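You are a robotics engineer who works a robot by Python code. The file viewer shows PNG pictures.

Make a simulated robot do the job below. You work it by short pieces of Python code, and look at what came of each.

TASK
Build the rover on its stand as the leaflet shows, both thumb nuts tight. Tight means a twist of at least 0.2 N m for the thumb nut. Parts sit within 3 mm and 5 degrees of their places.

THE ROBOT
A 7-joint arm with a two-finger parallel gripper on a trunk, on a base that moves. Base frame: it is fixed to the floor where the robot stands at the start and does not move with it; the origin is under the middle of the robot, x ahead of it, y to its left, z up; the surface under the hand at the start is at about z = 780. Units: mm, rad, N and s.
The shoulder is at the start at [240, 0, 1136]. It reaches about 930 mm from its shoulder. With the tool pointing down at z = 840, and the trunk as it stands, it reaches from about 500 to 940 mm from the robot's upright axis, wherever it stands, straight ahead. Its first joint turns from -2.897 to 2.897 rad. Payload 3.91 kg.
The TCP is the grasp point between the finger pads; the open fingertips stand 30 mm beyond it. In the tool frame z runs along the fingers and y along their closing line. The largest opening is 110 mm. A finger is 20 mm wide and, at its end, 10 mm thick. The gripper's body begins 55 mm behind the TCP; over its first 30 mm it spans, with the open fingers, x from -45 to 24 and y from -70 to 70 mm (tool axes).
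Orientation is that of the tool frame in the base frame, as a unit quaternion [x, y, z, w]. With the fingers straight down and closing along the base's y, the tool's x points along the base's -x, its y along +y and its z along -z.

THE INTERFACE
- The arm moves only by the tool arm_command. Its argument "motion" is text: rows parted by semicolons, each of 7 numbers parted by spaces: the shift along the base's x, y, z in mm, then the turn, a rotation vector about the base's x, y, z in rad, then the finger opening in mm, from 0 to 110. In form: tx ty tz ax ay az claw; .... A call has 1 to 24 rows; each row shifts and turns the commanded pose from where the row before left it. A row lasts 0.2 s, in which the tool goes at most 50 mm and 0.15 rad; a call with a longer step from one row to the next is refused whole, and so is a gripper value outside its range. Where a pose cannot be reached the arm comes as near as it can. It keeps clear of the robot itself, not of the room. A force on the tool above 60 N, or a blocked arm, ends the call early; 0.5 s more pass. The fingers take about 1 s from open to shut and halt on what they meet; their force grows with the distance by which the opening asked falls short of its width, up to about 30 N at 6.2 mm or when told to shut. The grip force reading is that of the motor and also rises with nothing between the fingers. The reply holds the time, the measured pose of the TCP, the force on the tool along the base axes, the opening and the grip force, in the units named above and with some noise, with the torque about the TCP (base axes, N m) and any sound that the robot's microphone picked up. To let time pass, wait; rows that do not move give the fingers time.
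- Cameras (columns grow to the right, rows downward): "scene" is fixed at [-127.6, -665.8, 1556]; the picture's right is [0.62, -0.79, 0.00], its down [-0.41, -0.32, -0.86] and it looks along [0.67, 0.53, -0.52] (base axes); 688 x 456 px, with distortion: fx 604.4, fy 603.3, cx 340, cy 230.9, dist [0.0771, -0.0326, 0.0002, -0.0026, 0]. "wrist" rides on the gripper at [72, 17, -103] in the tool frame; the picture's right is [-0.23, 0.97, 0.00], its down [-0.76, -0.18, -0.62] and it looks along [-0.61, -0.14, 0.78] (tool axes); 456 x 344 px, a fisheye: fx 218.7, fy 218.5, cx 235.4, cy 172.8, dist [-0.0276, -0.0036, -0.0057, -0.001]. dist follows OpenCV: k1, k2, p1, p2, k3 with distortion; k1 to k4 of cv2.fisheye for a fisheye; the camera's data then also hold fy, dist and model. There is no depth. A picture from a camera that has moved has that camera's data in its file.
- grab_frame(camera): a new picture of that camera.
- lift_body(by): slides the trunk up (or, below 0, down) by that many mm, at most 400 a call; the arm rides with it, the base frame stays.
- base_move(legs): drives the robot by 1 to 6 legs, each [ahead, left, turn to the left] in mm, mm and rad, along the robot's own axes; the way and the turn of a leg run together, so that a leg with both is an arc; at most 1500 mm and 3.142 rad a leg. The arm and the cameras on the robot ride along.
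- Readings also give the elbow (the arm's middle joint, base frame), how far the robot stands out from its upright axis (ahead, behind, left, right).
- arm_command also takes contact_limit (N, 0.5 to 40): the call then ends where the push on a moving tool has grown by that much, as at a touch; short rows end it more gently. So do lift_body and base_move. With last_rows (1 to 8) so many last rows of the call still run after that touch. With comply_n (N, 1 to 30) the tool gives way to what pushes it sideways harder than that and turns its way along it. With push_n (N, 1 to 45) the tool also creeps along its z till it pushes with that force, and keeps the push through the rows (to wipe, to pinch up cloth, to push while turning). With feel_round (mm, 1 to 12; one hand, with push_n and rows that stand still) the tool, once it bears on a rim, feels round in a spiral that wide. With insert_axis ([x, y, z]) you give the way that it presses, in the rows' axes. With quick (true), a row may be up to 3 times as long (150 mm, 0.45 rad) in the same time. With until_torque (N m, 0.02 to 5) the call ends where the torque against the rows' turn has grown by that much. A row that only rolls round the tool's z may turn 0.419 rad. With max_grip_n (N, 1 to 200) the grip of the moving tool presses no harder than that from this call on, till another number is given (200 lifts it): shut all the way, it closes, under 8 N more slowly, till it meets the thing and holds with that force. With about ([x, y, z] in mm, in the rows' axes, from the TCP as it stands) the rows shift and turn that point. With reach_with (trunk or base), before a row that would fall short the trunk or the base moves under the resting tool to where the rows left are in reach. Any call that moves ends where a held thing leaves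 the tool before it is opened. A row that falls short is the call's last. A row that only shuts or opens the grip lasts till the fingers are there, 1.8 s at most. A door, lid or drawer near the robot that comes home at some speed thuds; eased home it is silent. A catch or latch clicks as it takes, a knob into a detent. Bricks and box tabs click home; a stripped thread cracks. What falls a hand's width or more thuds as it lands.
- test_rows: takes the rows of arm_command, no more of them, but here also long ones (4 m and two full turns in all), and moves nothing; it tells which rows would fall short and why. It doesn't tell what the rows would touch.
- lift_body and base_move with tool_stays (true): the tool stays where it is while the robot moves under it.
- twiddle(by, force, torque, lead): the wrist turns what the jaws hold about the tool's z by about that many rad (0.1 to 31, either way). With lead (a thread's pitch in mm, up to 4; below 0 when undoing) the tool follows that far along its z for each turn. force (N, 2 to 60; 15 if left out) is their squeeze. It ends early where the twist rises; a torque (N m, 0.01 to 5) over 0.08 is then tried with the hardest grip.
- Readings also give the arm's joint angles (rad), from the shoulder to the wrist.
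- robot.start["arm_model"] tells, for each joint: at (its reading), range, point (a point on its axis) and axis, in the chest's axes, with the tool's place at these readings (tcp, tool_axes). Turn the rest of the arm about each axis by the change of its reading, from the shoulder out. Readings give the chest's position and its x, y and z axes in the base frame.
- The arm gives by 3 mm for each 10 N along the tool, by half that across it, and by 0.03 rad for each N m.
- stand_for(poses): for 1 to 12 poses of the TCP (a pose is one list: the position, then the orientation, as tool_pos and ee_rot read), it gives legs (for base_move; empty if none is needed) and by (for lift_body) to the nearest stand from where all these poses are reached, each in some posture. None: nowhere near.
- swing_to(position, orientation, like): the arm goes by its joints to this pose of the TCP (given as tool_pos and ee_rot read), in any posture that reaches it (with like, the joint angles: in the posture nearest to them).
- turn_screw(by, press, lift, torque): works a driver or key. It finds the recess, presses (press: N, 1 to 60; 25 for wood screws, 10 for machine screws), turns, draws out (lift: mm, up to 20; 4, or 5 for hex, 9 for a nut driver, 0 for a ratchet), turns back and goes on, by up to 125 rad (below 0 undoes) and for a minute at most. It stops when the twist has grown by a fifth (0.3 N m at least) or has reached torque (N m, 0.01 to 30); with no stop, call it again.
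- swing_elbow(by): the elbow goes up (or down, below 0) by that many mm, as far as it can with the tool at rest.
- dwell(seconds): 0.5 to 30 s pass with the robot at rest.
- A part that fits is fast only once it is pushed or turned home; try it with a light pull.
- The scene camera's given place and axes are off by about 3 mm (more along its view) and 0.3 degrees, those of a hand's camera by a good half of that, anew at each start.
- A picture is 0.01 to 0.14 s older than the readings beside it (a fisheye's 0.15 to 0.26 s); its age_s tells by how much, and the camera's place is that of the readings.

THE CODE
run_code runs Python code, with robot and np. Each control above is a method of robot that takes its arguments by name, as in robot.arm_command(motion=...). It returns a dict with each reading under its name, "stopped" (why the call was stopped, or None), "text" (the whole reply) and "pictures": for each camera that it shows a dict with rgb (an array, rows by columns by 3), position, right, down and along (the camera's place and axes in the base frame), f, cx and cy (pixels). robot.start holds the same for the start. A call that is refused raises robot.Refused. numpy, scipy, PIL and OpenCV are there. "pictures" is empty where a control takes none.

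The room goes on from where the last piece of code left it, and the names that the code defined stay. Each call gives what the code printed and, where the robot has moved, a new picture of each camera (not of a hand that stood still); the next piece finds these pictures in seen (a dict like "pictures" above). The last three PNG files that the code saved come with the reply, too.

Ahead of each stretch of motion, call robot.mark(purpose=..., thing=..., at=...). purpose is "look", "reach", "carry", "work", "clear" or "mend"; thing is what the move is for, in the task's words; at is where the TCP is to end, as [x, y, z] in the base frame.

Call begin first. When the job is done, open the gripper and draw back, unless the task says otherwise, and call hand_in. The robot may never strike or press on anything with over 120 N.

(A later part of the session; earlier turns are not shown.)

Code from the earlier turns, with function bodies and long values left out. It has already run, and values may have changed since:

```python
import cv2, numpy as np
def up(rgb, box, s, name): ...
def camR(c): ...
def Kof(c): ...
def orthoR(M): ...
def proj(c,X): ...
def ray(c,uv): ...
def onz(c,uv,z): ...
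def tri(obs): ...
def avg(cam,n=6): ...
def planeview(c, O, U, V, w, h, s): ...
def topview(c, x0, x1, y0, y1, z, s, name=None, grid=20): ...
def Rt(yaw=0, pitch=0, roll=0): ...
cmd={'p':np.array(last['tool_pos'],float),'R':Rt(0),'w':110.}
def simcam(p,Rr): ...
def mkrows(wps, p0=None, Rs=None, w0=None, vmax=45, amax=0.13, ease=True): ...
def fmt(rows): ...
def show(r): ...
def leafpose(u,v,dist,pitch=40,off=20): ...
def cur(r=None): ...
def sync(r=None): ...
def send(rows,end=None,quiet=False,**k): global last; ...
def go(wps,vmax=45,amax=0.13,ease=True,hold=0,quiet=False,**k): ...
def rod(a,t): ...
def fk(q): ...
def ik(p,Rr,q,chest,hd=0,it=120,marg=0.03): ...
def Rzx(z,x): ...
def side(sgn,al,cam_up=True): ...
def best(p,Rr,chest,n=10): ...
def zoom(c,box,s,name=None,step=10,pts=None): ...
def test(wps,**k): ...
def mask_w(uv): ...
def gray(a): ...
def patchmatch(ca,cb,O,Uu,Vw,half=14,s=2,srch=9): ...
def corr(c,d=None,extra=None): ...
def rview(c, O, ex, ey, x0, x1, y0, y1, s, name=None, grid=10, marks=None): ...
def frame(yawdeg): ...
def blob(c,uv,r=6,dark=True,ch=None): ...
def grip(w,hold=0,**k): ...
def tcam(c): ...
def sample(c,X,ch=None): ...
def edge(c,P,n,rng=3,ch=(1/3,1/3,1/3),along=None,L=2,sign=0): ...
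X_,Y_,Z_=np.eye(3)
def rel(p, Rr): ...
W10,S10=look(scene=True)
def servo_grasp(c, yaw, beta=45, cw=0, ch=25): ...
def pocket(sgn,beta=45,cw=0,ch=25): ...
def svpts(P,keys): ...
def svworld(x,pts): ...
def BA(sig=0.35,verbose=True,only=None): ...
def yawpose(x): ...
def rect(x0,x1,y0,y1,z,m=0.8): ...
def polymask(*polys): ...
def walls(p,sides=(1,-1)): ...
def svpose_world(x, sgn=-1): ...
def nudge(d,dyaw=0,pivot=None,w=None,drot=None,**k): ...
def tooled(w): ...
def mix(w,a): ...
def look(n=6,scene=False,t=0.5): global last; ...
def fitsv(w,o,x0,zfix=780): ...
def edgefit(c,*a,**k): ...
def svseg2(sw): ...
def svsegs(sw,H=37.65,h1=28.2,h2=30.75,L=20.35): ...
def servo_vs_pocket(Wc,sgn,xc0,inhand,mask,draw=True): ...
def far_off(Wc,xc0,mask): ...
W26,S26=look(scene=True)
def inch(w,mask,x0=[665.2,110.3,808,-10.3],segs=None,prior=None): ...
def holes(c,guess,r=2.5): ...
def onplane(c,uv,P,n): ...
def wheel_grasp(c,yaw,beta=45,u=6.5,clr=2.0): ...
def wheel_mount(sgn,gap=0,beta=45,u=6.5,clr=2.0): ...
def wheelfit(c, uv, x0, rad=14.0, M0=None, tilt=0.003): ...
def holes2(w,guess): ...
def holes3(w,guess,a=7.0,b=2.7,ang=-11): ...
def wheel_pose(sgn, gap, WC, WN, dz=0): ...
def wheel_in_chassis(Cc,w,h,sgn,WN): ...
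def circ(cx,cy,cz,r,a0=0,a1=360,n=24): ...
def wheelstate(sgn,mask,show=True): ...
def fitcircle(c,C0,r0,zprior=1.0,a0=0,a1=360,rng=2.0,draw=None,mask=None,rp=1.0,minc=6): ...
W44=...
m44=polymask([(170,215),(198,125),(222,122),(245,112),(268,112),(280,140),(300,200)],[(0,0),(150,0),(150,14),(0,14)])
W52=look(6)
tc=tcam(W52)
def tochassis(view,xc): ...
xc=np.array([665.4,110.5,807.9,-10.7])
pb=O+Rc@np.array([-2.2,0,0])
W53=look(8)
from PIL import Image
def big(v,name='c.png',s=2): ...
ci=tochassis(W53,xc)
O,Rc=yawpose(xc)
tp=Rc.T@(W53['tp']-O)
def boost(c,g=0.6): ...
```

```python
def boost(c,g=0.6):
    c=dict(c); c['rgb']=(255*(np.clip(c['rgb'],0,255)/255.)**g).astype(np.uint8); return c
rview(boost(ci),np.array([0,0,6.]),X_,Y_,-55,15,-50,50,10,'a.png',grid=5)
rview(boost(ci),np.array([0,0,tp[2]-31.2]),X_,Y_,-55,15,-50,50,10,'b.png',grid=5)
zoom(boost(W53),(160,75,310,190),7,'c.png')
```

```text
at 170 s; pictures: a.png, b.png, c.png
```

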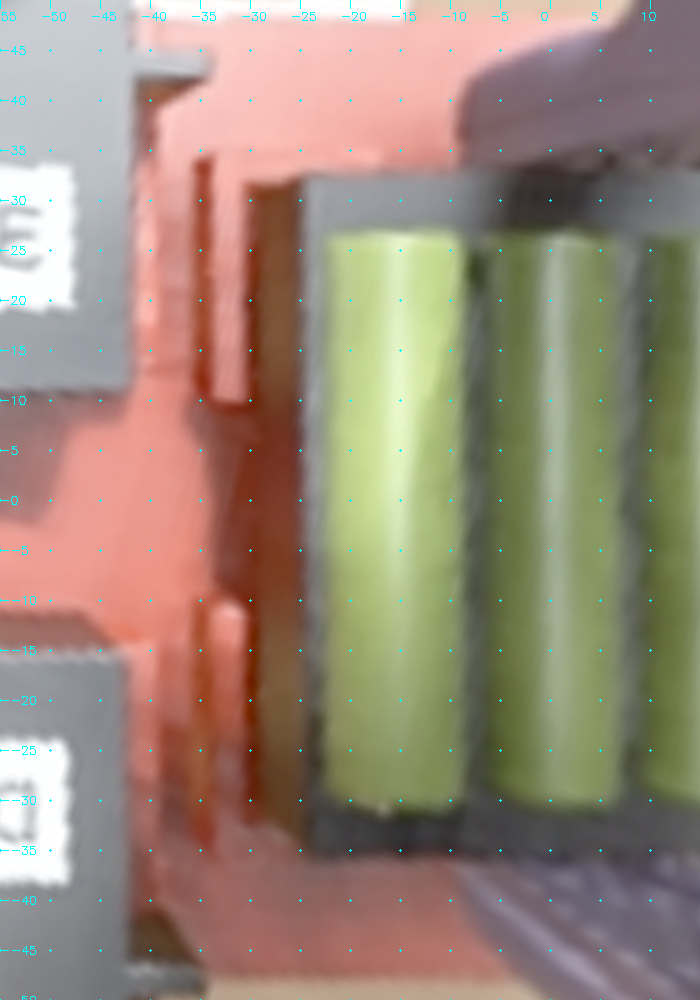

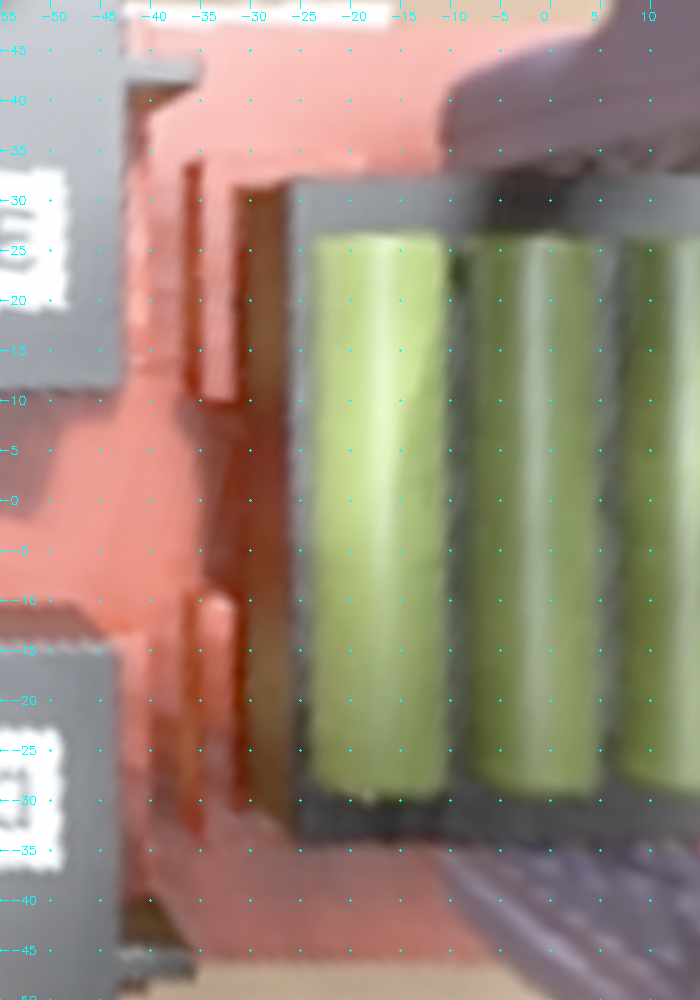

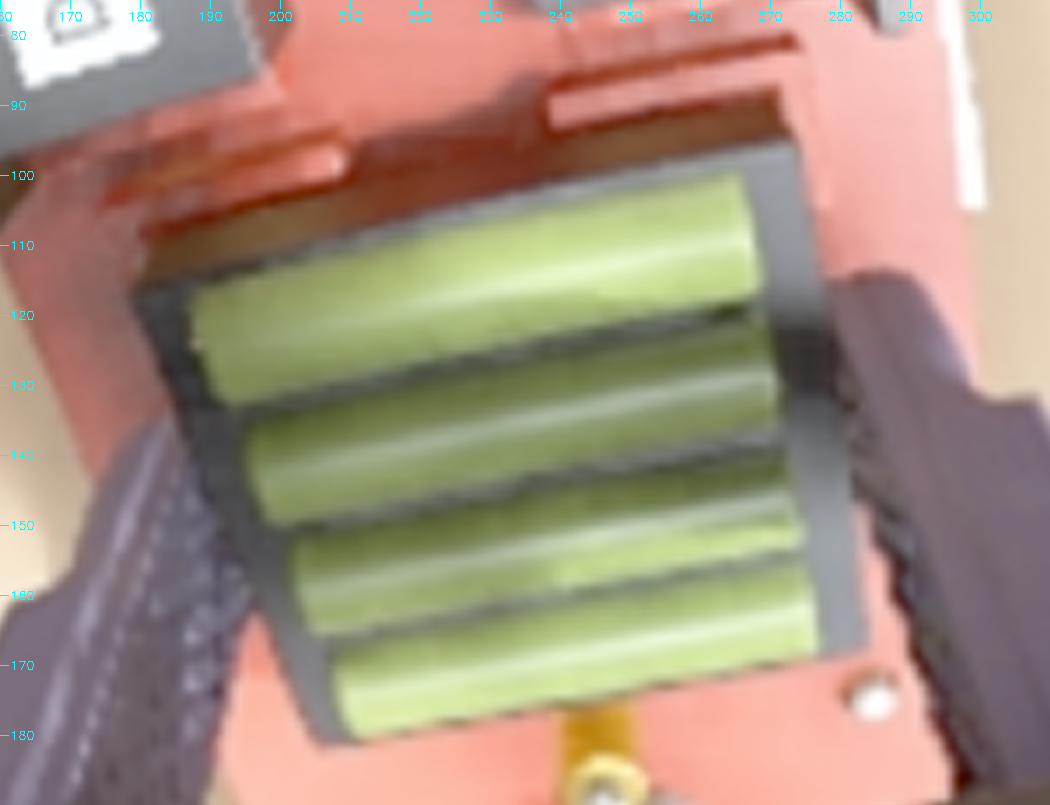

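```python
from scipy.ndimage import map_coordinates
def prof(c,P0,d,ts,e=None,es=(0,)):
    out=[]
    for t in ts:
        pts=np.array([P0+t*d+(s*e if e is not None else 0) for s in es])
        uv=proj(c,pts)
        out.append([map_coordinates(c['rgb'][...,k].astype(float),[uv[:,1],uv[:,0]],order=1).mean() for k in range(3)])
    return np.array(out)
ts=np.arange(-38,-22,0.5)
for y in (20,-18,0):
    p=prof(ci,np.array([0,y,6.]),X_,ts,Y_,np.arange(-6,6.1,1))
    print(y); print(' '.join('%.1f:%d/%d'%(t,a[0],a[1]) for t,a in zip(ts,p)))
c44=inch(W44,m44)
ts=np.arange(-39,-28,0.5)
p=prof(c44,np.array([0,-20,6.]),X_,ts,Y_,np.arange(-6,6.1,1));print(' '.join('%.1f:%d/%d'%(t,a[0],a[1]) for t,a in zip(ts,p)))
ts=np.arange(23,33,0.5)
p=prof(c44,np.array([0,-20,6.]),X_,ts,Y_,np.arange(-6,6.1,1));print(' '.join('%.1f:%d/%d'%(t,a[0],a[1]) for t,a in zip(ts,p)))
print(ci['position'],c44['position'])
```

```text
20
-38.0:184/90 -37.5:182/91 -37.0:179/91 -36.5:171/85 -36.0:154/69 -35.5:134/50 -35.0:122/37 -34.5:124/38 -34.0:141/52 -33.5:170/79 -33.0:193/100 -32.5:199/106 -32.0:199/107 -31.5:189/100 -31.0:159/77 -30.5:119/47 -30.0:86/24 -29.5:70/18 -29.0:69/24 -28.5:72/31 -28.0:75/35 -27.5:76/37 -27.0:76/37 -26.5:74/37 -26.0:71/37 -25.5:68/40 -25.0:73/53 -24.5:85/74 -24.0:99/96 -23.5:106/109 -23.0:105/112 -22.5:109/119
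-18
-38.0:154/59 -37.5:154/61 -37.0:154/62 -36.5:149/60 -36.0:138/51 -35.5:126/42 -35.0:120/36 -34.5:121/36 -34.0:129/41 -33.5:141/49 -33.0:150/56 -32.5:155/60 -32.0:155/61 -31.5:148/59 -31.0:129/47 -30.5:99/28 -30.0:75/15 -29.5:65/16 -29.0:65/25 -28.5:68/34 -28.0:69/38 -27.5:70/40 -27.0:70/41 -26.5:70/41 -26.0:70/42 -25.5:68/42 -25.0:62/42 -24.5:56/41 -24.0:52/43 -23.5:52/48 -23.0:58/57 -22.5:69/70
0
-38.0:219/104 -37.5:217/102 -37.0:214/100 -36.5:209/97 -36.0:203/93 -35.5:192/87 -35.0:176/80 -34.5:155/69 -34.0:130/56 -33.5:108/44 -33.0:93/36 -32.5:85/30 -32.0:80/27 -31.5:77/23 -31.0:76/20 -30.5:74/18 -30.0:72/17 -29.5:71/16 -29.0:70/17 -28.5:71/19 -28.0:72/19 -27.5:73/20 -27.0:74/21 -26.5:73/22 -26.0:70/22 -25.5:67/26 -25.0:69/39 -24.5:79/60 -24.0:90/81 -23.5:96/96 -23.0:100/104 -22.5:106/115
-39.0:192/95 -38.5:210/104 -38.0:229/113 -37.5:228/112 -37.0:228/112 -36.5:228/112 -36.0:235/120 -35.5:246/135 -35.0:252/145 -34.5:254/148 -34.0:253/147 -33.5:246/134 -33.0:226/106 -32.5:206/83 -32.0:210/86 -31.5:230/107 -31.0:243/124 -30.5:247/130 -30.0:248/132 -29.5:248/135 -29.0:250/138 -28.5:251/140
23.0:244/112 23.5:243/110 24.0:242/109 24.5:240/107 25.0:230/99 25.5:207/77 26.0:186/57 26.5:187/61 27.0:212/90 27.5:241/124 28.0:252/142 28.5:254/147 29.0:253/145 29.5:248/137 30.0:234/121 30.5:217/102 31.0:203/90 31.5:197/86 32.0:193/85 32.5:189/84
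[-75.38  17.48 146.86] [ -4.32  17.19 171.8 ]
at 170 s; pictures: none, as the robot has not moved
```

```python
d=Rc@np.array([0.3,-0.2,0])
go([(cmd['p']+d+np.array([0,0,-2]),cmd['R'],48),(cmd['p']+d+np.array([0,0,-13]),cmd['R'],48)],vmax=1.8,ease=False,contact_limit=6)
W54=look(6)
zoom(boost(W54),(160,75,310,190),7,'c.png')
```

```text
t 171.5 pos [664.4, 113.1, 841.5] rot [0.768, 0.64, -0.001, 0.002] F [-0.1, 0.1, -0.1] T [-0.03, 0.04, -0.01] w 61.3 g 30.1 | stopped: stopped in row 7: the force on the tool changed by as much as was asked; the commanded pose now lies on the row's line, as far along as the tool got
   > joints allow a turn about the tool's z of: [1.92, -4.014]
   > stopped in row 7: the force on the tool changed by as much as was asked; the commanded pose now lies on the row's line, as far along as the tool got
look at [665.1, 114.4, 841.6] [0.768, 0.64, -0.001, 0.002] F [-0.2, 0.6, 0.3] T [-0.02, 0.07, 0.0] w 61.3 cmd-err [0.7 1.3 0.1] [0. 0. 0.] elbow [400.1, 324.6, 1174.0]
at 172 s; pictures: scene, wrist, c.png
```

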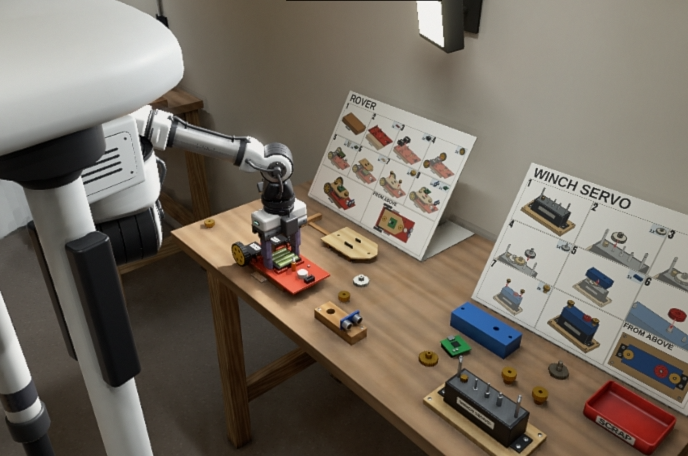

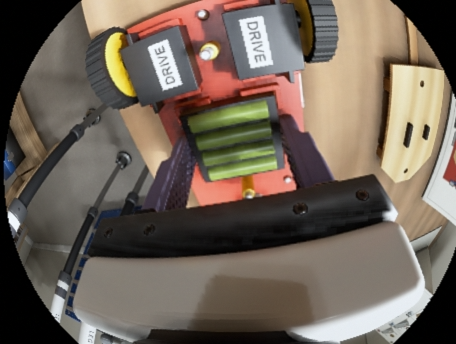

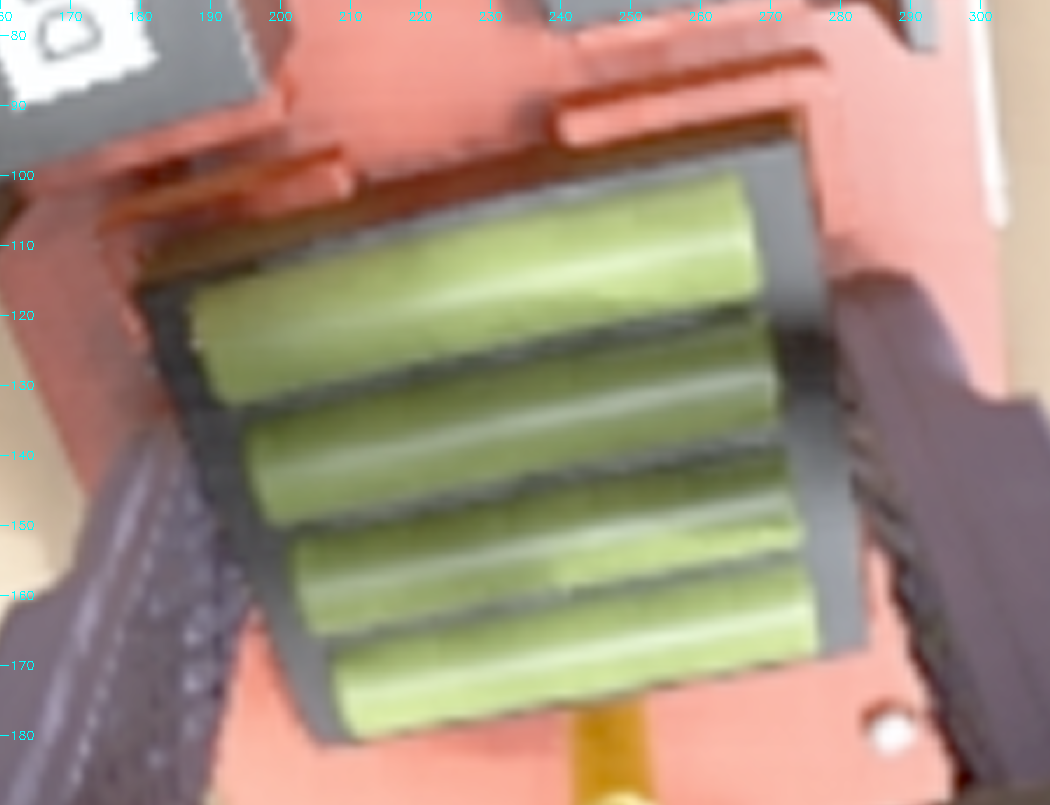

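```python
mask54=polymask([(0,0),(456,0),(456,344),(0,344)])
print(mask54.mean(), m44.mean(), m44.dtype)
tc=tcam(W52)
for z in (28,30,32,34):
    P=np.array([np.ravel(onz(tc,u,z)) for u in [(181.6,110.2),(271.6,89.6)]]); print(z,np.round(P,1).tolist(),np.linalg.norm(P[0]-P[1]))
ci=tochassis(W54,xc)
rview(boost(ci),np.array([0,0,0.]),X_,Y_,-110,70,-60,60,6,'a.png',grid=10)
rview(boost(tochassis(W53,xc)),np.array([0,0,0.]),X_,Y_,-110,70,-60,60,6,'b.png',grid=10)
```

```text
Traceback (most recent call last):
  File "code113", line 2, in <module>
    print(mask54.mean(), m44.mean(), m44.dtype)
          ^^^^^^^^^^^
AttributeError: 'function' object has no attribute 'mean'
at 172 s; pictures: none, as the robot has not moved
```

```python
tc=tcam(W52)
for z in (28,30,32,34):
    P=np.array([np.ravel(onz(tc,u,z)) for u in [(181.6,110.2),(271.6,89.6)]]); print(z,np.round(P,1).tolist(),np.linalg.norm(P[0]-P[1]))
ci=tochassis(W54,xc)
rview(boost(ci),np.array([0,0,0.]),X_,Y_,-110,70,-60,60,6,'a.png',grid=10)
rview(boost(tochassis(W53,xc)),np.array([0,0,0.]),X_,Y_,-110,70,-60,60,6,'b.png',grid=10)
print(m44(np.array([[228,100],[10,10],[228,300],[100,100],[350,100]])))
```

```text
28 [[28.9, -29.8, 28.0], [29.0, 30.7, 28.0]] 60.50009300244052
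30 [[28.3, -30.5, 30.0], [28.3, 30.9, 30.0]] 61.40179444882839
32 [[27.6, -31.2, 32.0], [27.7, 31.1, 32.0]] 62.30349589521627
34 [[26.9, -31.9, 34.0], [27.0, 31.3, 34.0]] 63.20519734160415
[ True False False  True  True]
at 172 s; pictures: a.png, b.png
```

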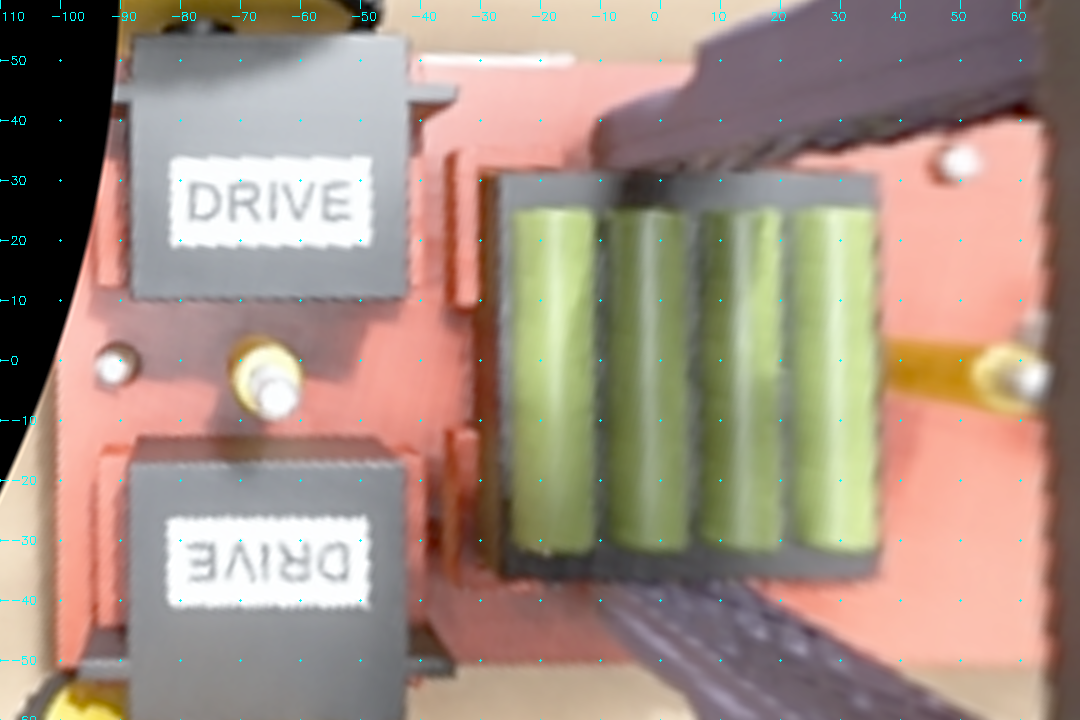

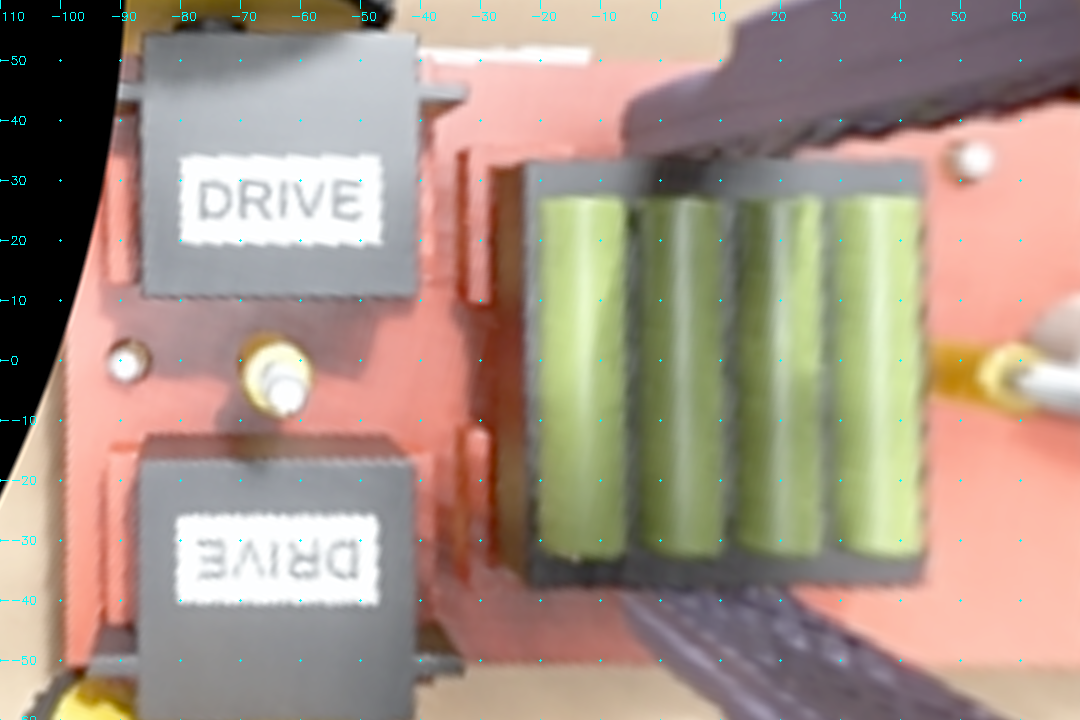

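```python
robot.mark(purpose="work",thing="battery",at=[665.1,113.5,839])
go([(cmd['p']+np.array([0,0,-6]),cmd['R'],48)],vmax=1.0,ease=False,contact_limit=9)
W55=look(6)
ci=tochassis(W55,xc)
rview(boost(ci),np.array([0,0,0.]),X_,Y_,-110,70,-60,60,6,'a.png',grid=10)
zoom(boost(W55),(160,75,310,190),7,'c.png')
```

```text
t 173.7 pos [665.5, 112.4, 841.2] rot [0.768, 0.64, -0.001, 0.002] F [0.5, 1.0, 1.5] T [-0.03, 0.03, -0.02] w 61.3 g 30.4 | stopped: stopped in row 6: the force on the tool changed by as much as was asked; the commanded pose now lies on the row's line, as far along as the tool got
   > joints allow a turn about the tool's z of: [1.92, -4.014]
   > stopped in row 6: the force on the tool changed by as much as was asked; the commanded pose now lies on the row's line, as far along as the tool got
look at [665.5, 112.4, 841.1] [0.768, 0.64, -0.001, 0.002] F [0.2, 0.2, 0.0] T [-0.06, 0.07, 0.02] w 61.3 cmd-err [ 0.   0.  -0.1] [0. 0. 0.] elbow [399.8, 324.7, 1172.6]
at 174 s; pictures: scene, wrist, a.png, c.png
```

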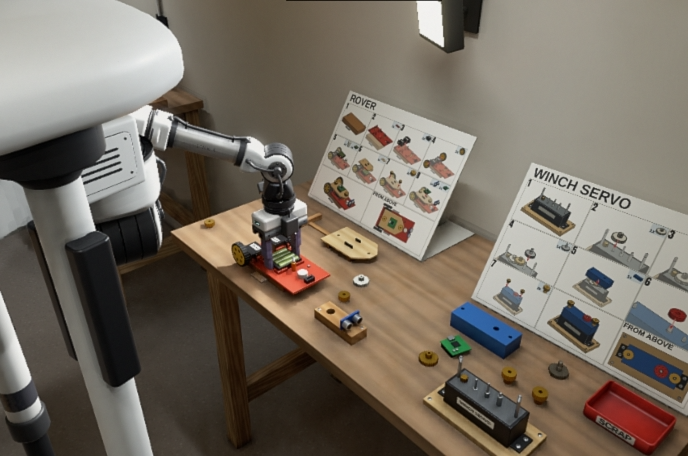

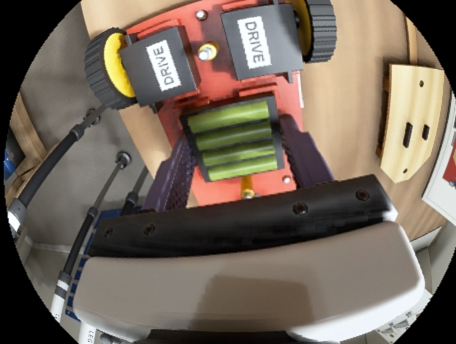

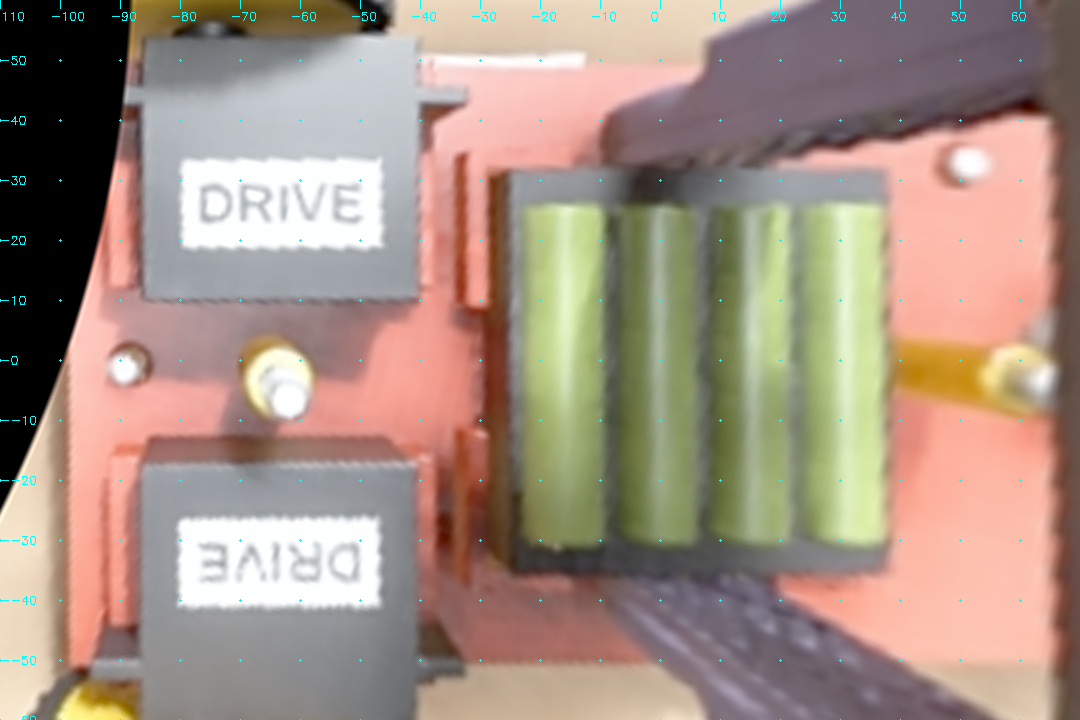

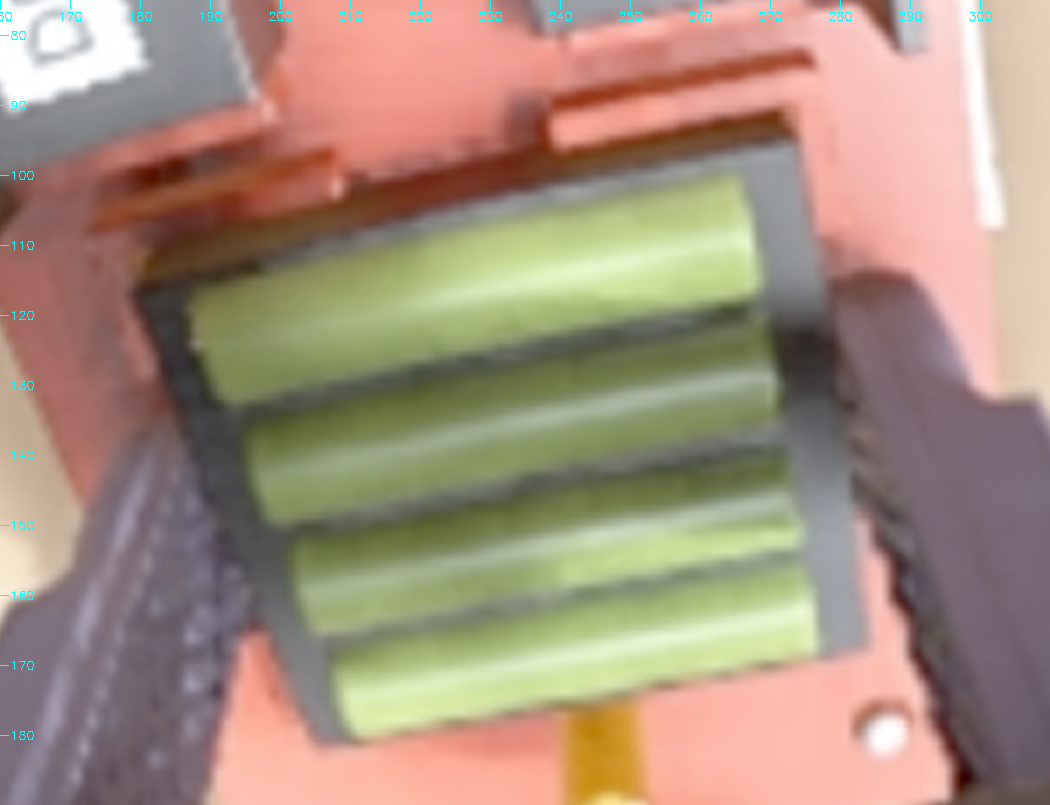

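```python
topview(corr(W53),780,910,-40,150,797,5,'a.png',grid=10)
topview(corr(W10),780,910,-40,150,797,5,'b.png',grid=10)
topview(corr(W26),780,910,-40,150,797,5,'c.png',grid=10)
```

```text
at 174 s; pictures: a.png, b.png, c.png
```

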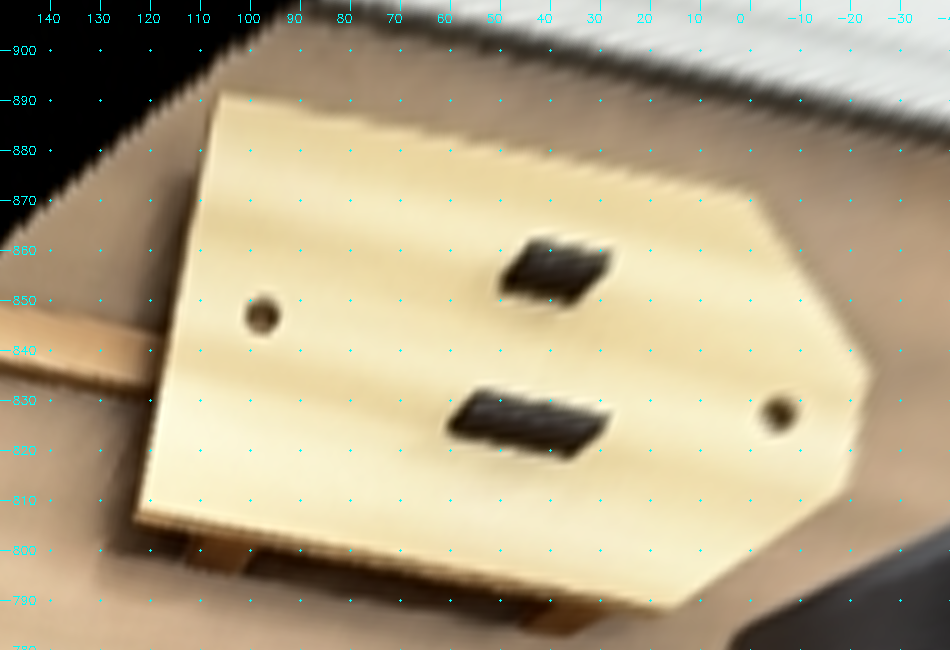

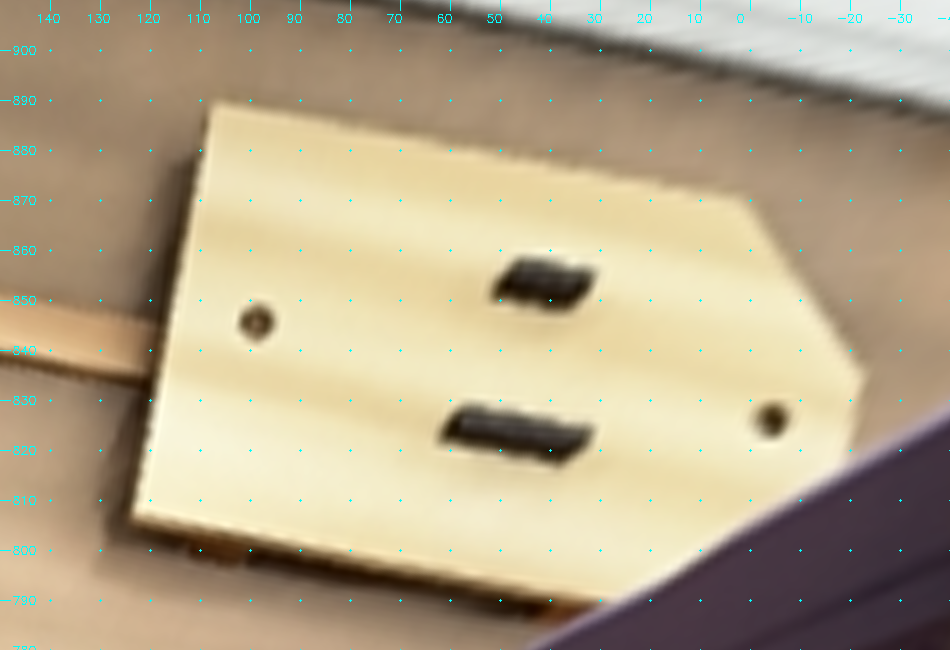

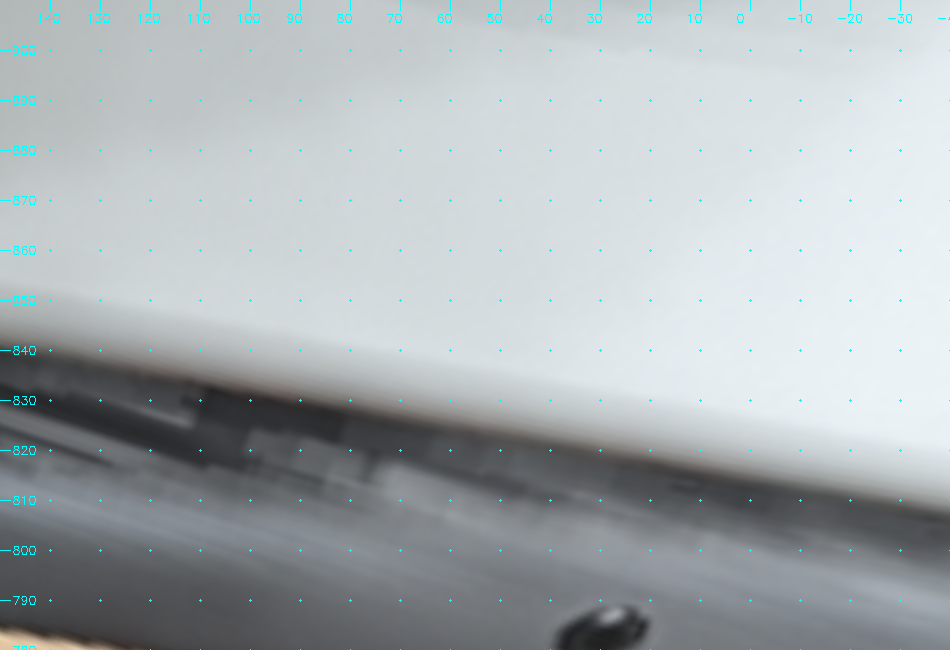

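```python
robot.mark(purpose="clear",thing="battery",at=[665.5,112.4,890])
grip(72)
go([(cmd['p']+np.array([0,0,45.]),Rt(-100.7),74)],vmax=25)
W56=avg('wrist',3)
robot.mark(purpose="reach",thing="deck",at=[836,45,845])
go([(np.array([700,100,900.]),Rt(-100.7),90),(np.array([825,50,885.]),Rt(-100.7),104),(np.array([836,45.2,846.]),Rt(-100.7),104)])
W57=look(8)
big(W57,'a.png',2)
topview(corr(W57),780,910,-40,150,797,5,'b.png',grid=10)
big(W56,'c.png',2)
```

```text
t 174.9 pos [665.4, 112.4, 840.8] rot [0.768, 0.64, -0.001, 0.002] F [-0.3, 0.2, 0.3] T [0.03, -0.03, -0.01] w 72.4 g 0.1 | stopped: None
   > mean force: [0.19, -0.19, 0.76]
   > joints allow a turn about the tool's z of: [1.92, -4.014]
t 176.3 pos [666.5, 113.9, 886.2] rot [0.772, 0.636, -0.001, 0.003] F [-0.7, -1.3, 1.3] T [-0.01, -0.01, -0.02] w 79.3 g 0.1 | stopped: None
   > joints allow a turn about the tool's z of: [1.92, -4.014]
t 178.0 pos [836.3, 44.1, 844.3] rot [0.772, 0.636, 0.001, 0.0] F [0.5, -0.1, -0.1] T [-0.03, 0.01, 0.05] w 104.4 g 0.0 | stopped: None
   > joints allow a turn about the tool's z of: [1.745, -4.189]
look at [836.1, 44.3, 844.3] [0.772, 0.636, 0.001, 0.001] F [-0.8, -0.9, 0.1] T [-0.01, 0.03, 0.02] w 104.4 cmd-err [ 0.1 -0.9 -1.7] [-0.02 -0.16 -0.33] elbow [527.6, 215.1, 1141.7]
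at 179 s; pictures: scene, wrist, a.png, b.png, c.png
```

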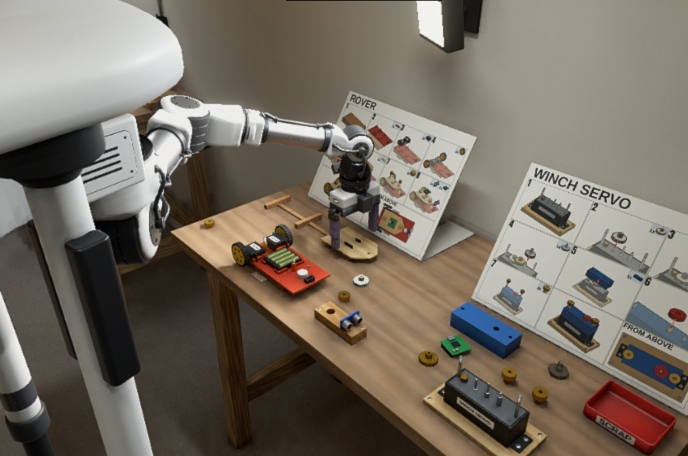

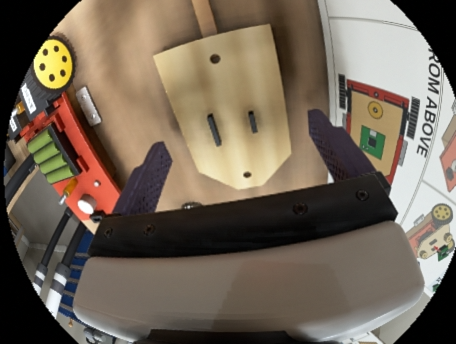

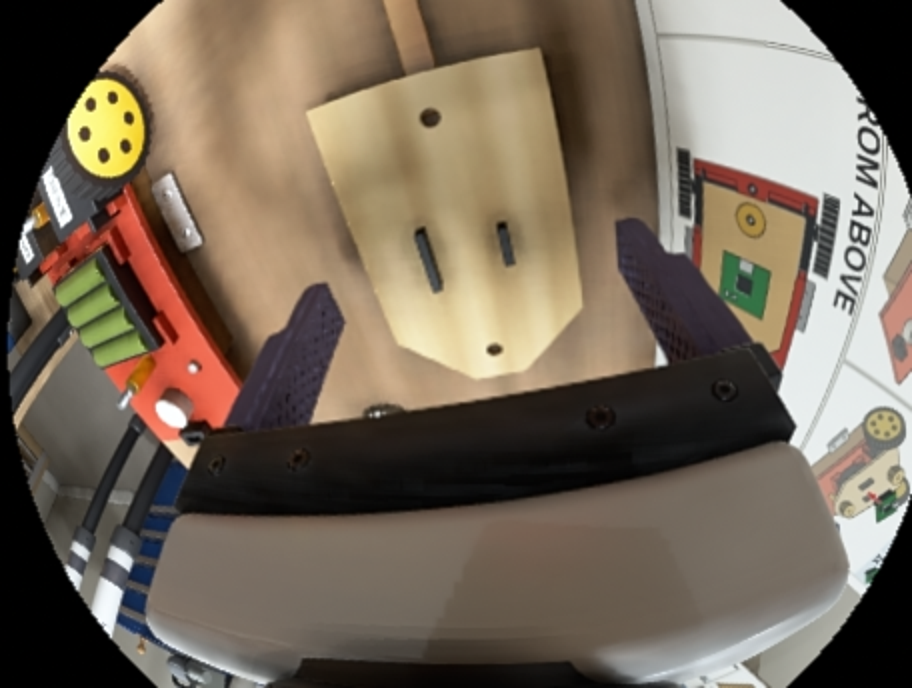

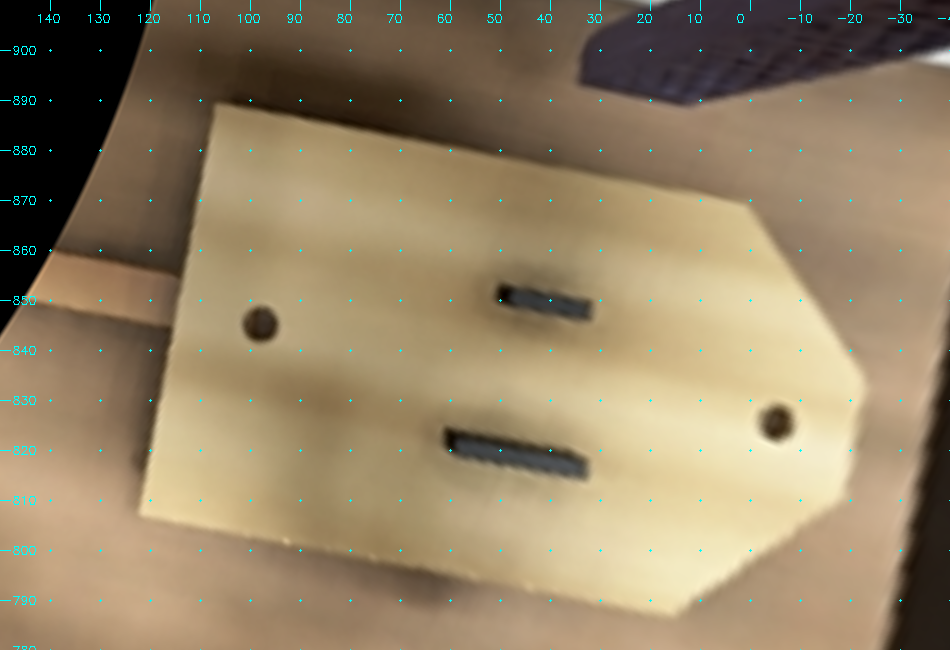

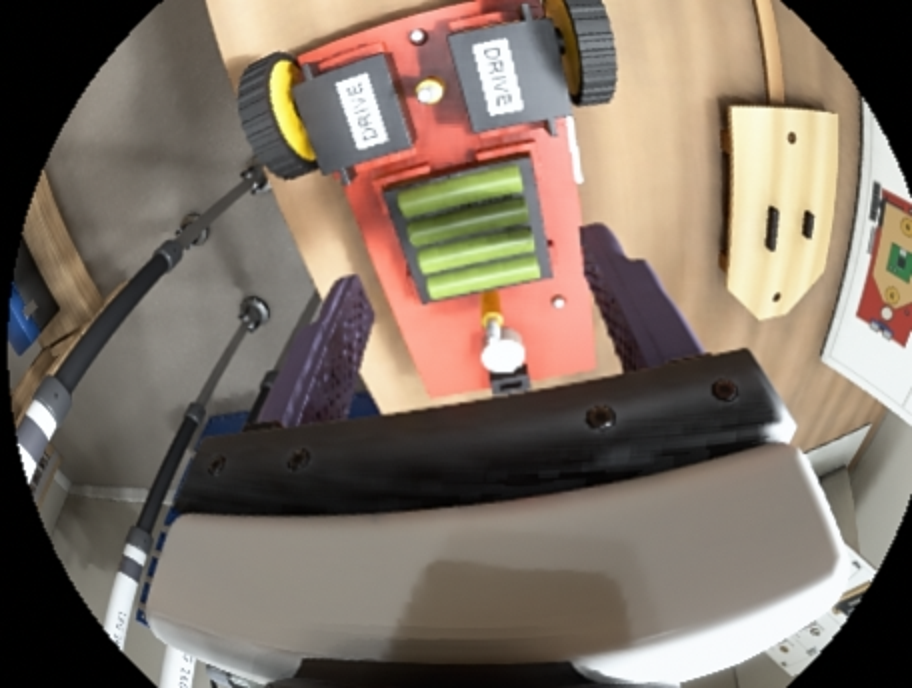

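```python
zoom(boost(W57,0.7),(10,80,130,230),7,'a.png')
zoom(boost(W57,0.8),(330,60,456,280),5,'b.png')
c=corr(W57)
hr=blob if False else None
fr=fitcircle(c,np.array([845.2,97.8,797.]),3.4); ff=fitcircle(c,np.array([825.5,-5.3,797.]),3.4)
print(fr,ff)
```

```text
[845.18  97.96 797.     3.54] [825.39  -5.3  797.     3.41]
at 179 s; pictures: a.png, b.png
```

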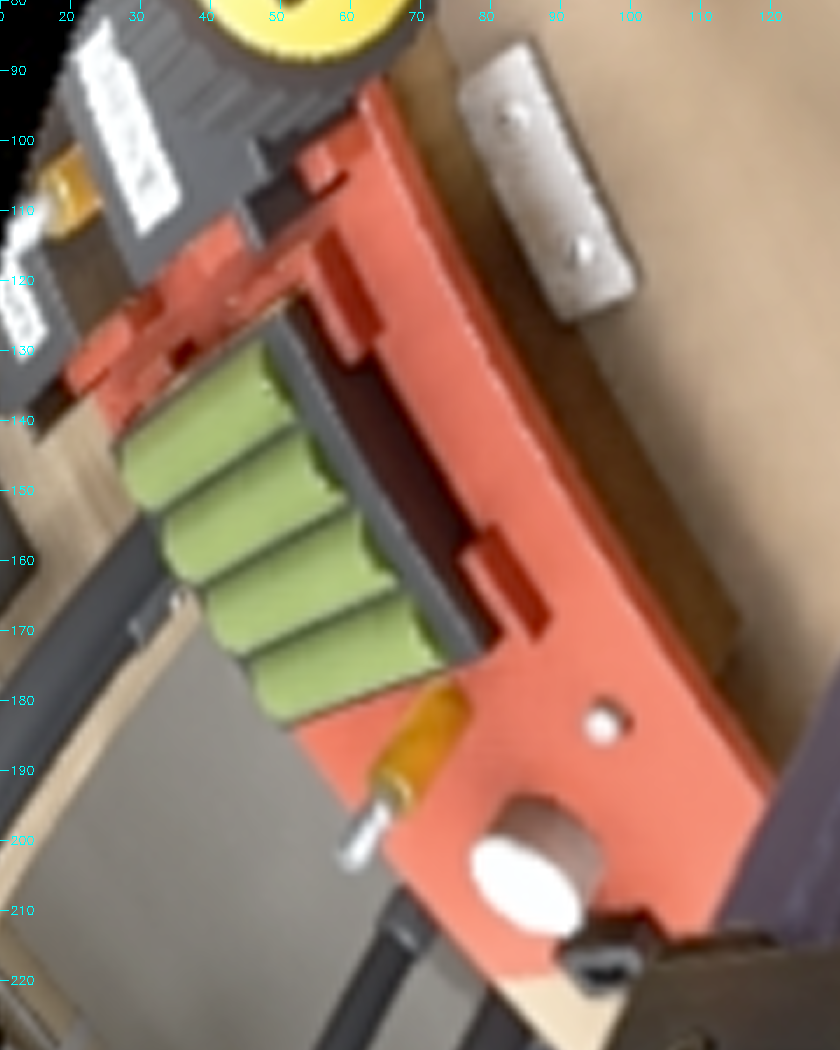

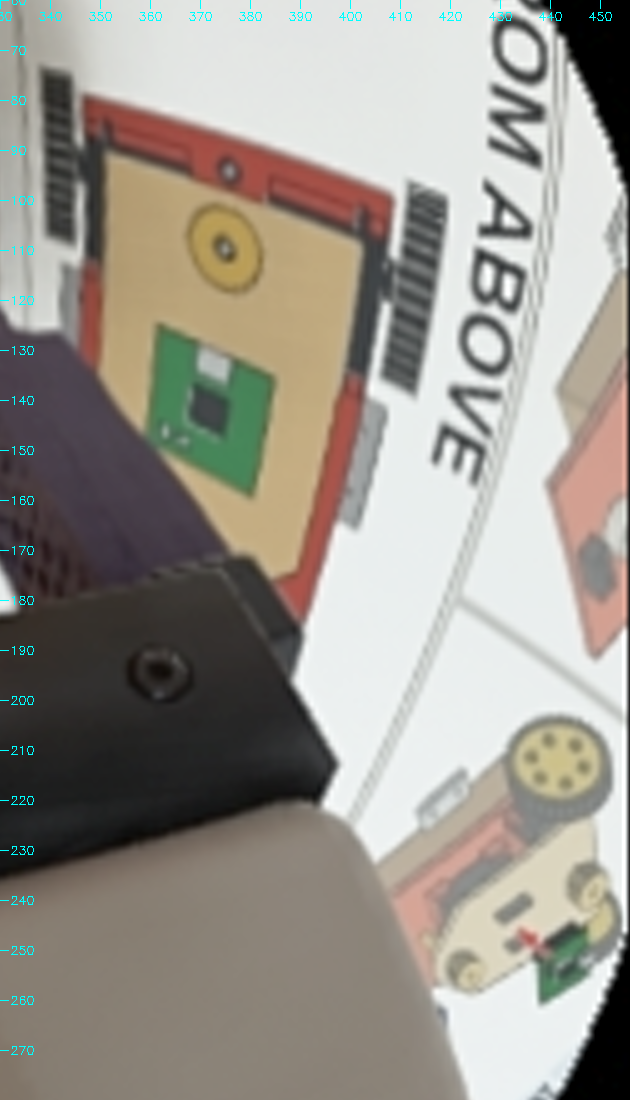

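```python
robot.mark(purpose="reach",thing="deck",at=[835,44.9,819])
p,R_=rel(np.array([835.0,44.9,819.]),Rt(-100.85))
go([(p,R_,97)],vmax=15,contact_limit=6)
W58=look(4)
topview(corr(W58),780,910,-40,150,797,5,'b.png',grid=10)
```

```text
t 180.2 pos [834.2, 45.6, 820.9] rot [0.772, 0.636, 0.001, 0.001] F [0.1, 0.0, 0.1] T [0.01, -0.03, -0.01] w 101.3 g 0.1 | stopped: None
   > joints allow a turn about the tool's z of: [1.745, -4.189]
look at [834.1, 45.7, 820.8] [0.772, 0.636, 0.001, 0.001] F [-0.2, -0.1, 0.2] T [0.02, -0.02, -0.02] w 97.5 cmd-err [-0.8 -0.1  0.1] [-0.03 -0.32 -0.52] elbow [531.0, 215.6, 1124.4]
at 181 s; pictures: scene, wrist, b.png
```

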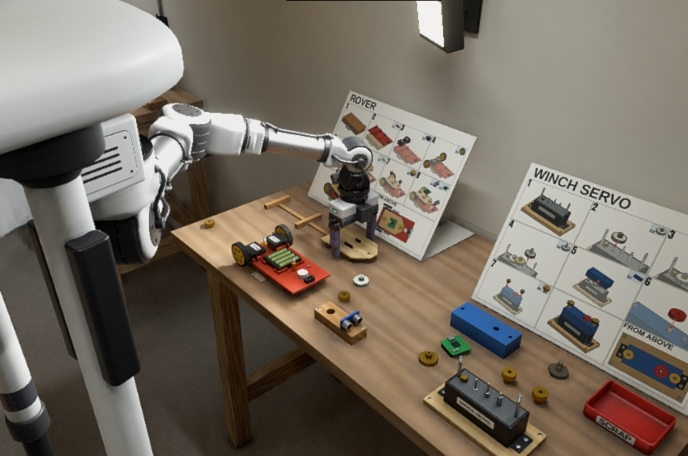

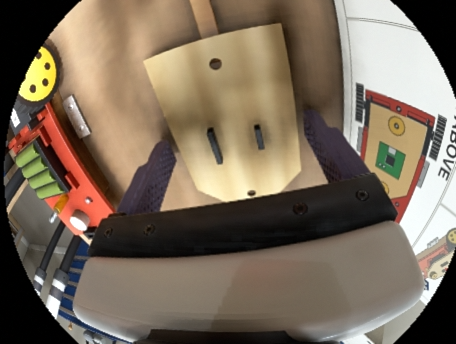

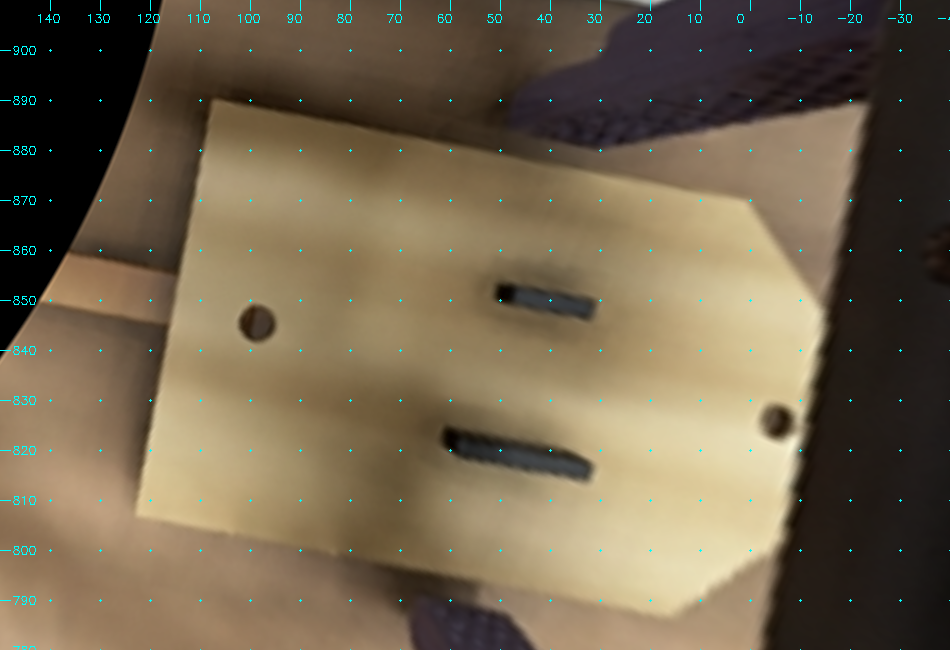

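```python
nudge(np.array([0.5,-2.0,-1.0]),w=91)
grip(71)
robot.mark(purpose="carry",thing="deck",at=[668,123,868])
go([(cmd['p']+np.array([0,0,40.]),cmd['R'],71)],vmax=20)
W59=look(8)
big(W59,'a.png',2)
```

```text
t 181.6 pos [834.3, 43.4, 818.9] rot [0.769, 0.64, 0.001, 0.001] F [0.7, 0.0, -0.9] T [0.0, -0.01, 0.0] w 91.4 g 0.0 | stopped: None
   > joints allow a turn about the tool's z of: [1.745, -4.189]
t 182.4 pos [834.2, 43.4, 819.1] rot [0.769, 0.64, 0.002, 0.002] F [0.6, -0.6, -0.3] T [0.01, -0.04, 0.01] w 82.9 g 30.3 | stopped: None
   > mean force: [-0.12, -0.21, 0.06]
   > joints allow a turn about the tool's z of: [1.745, -4.189]
t 183.4 pos [835.3, 44.4, 858.9] rot [0.769, 0.64, 0.002, 0.002] F [0.0, 0.0, -0.5] T [-0.01, 0.03, 0.02] w 82.9 g 30.1 | stopped: None
   > joints allow a turn about the tool's z of: [1.745, -4.189]
look at [835.5, 44.1, 858.9] [0.769, 0.64, 0.001, 0.001] F [0.6, -0.5, 0.0] T [-0.03, 0.01, -0.01] w 82.9 cmd-err [ 0.1  0.3 -0.8] [-0.03 -0.32  0.05] elbow [527.4, 222.8, 1144.8]
at 184 s; pictures: scene, wrist, a.png
```

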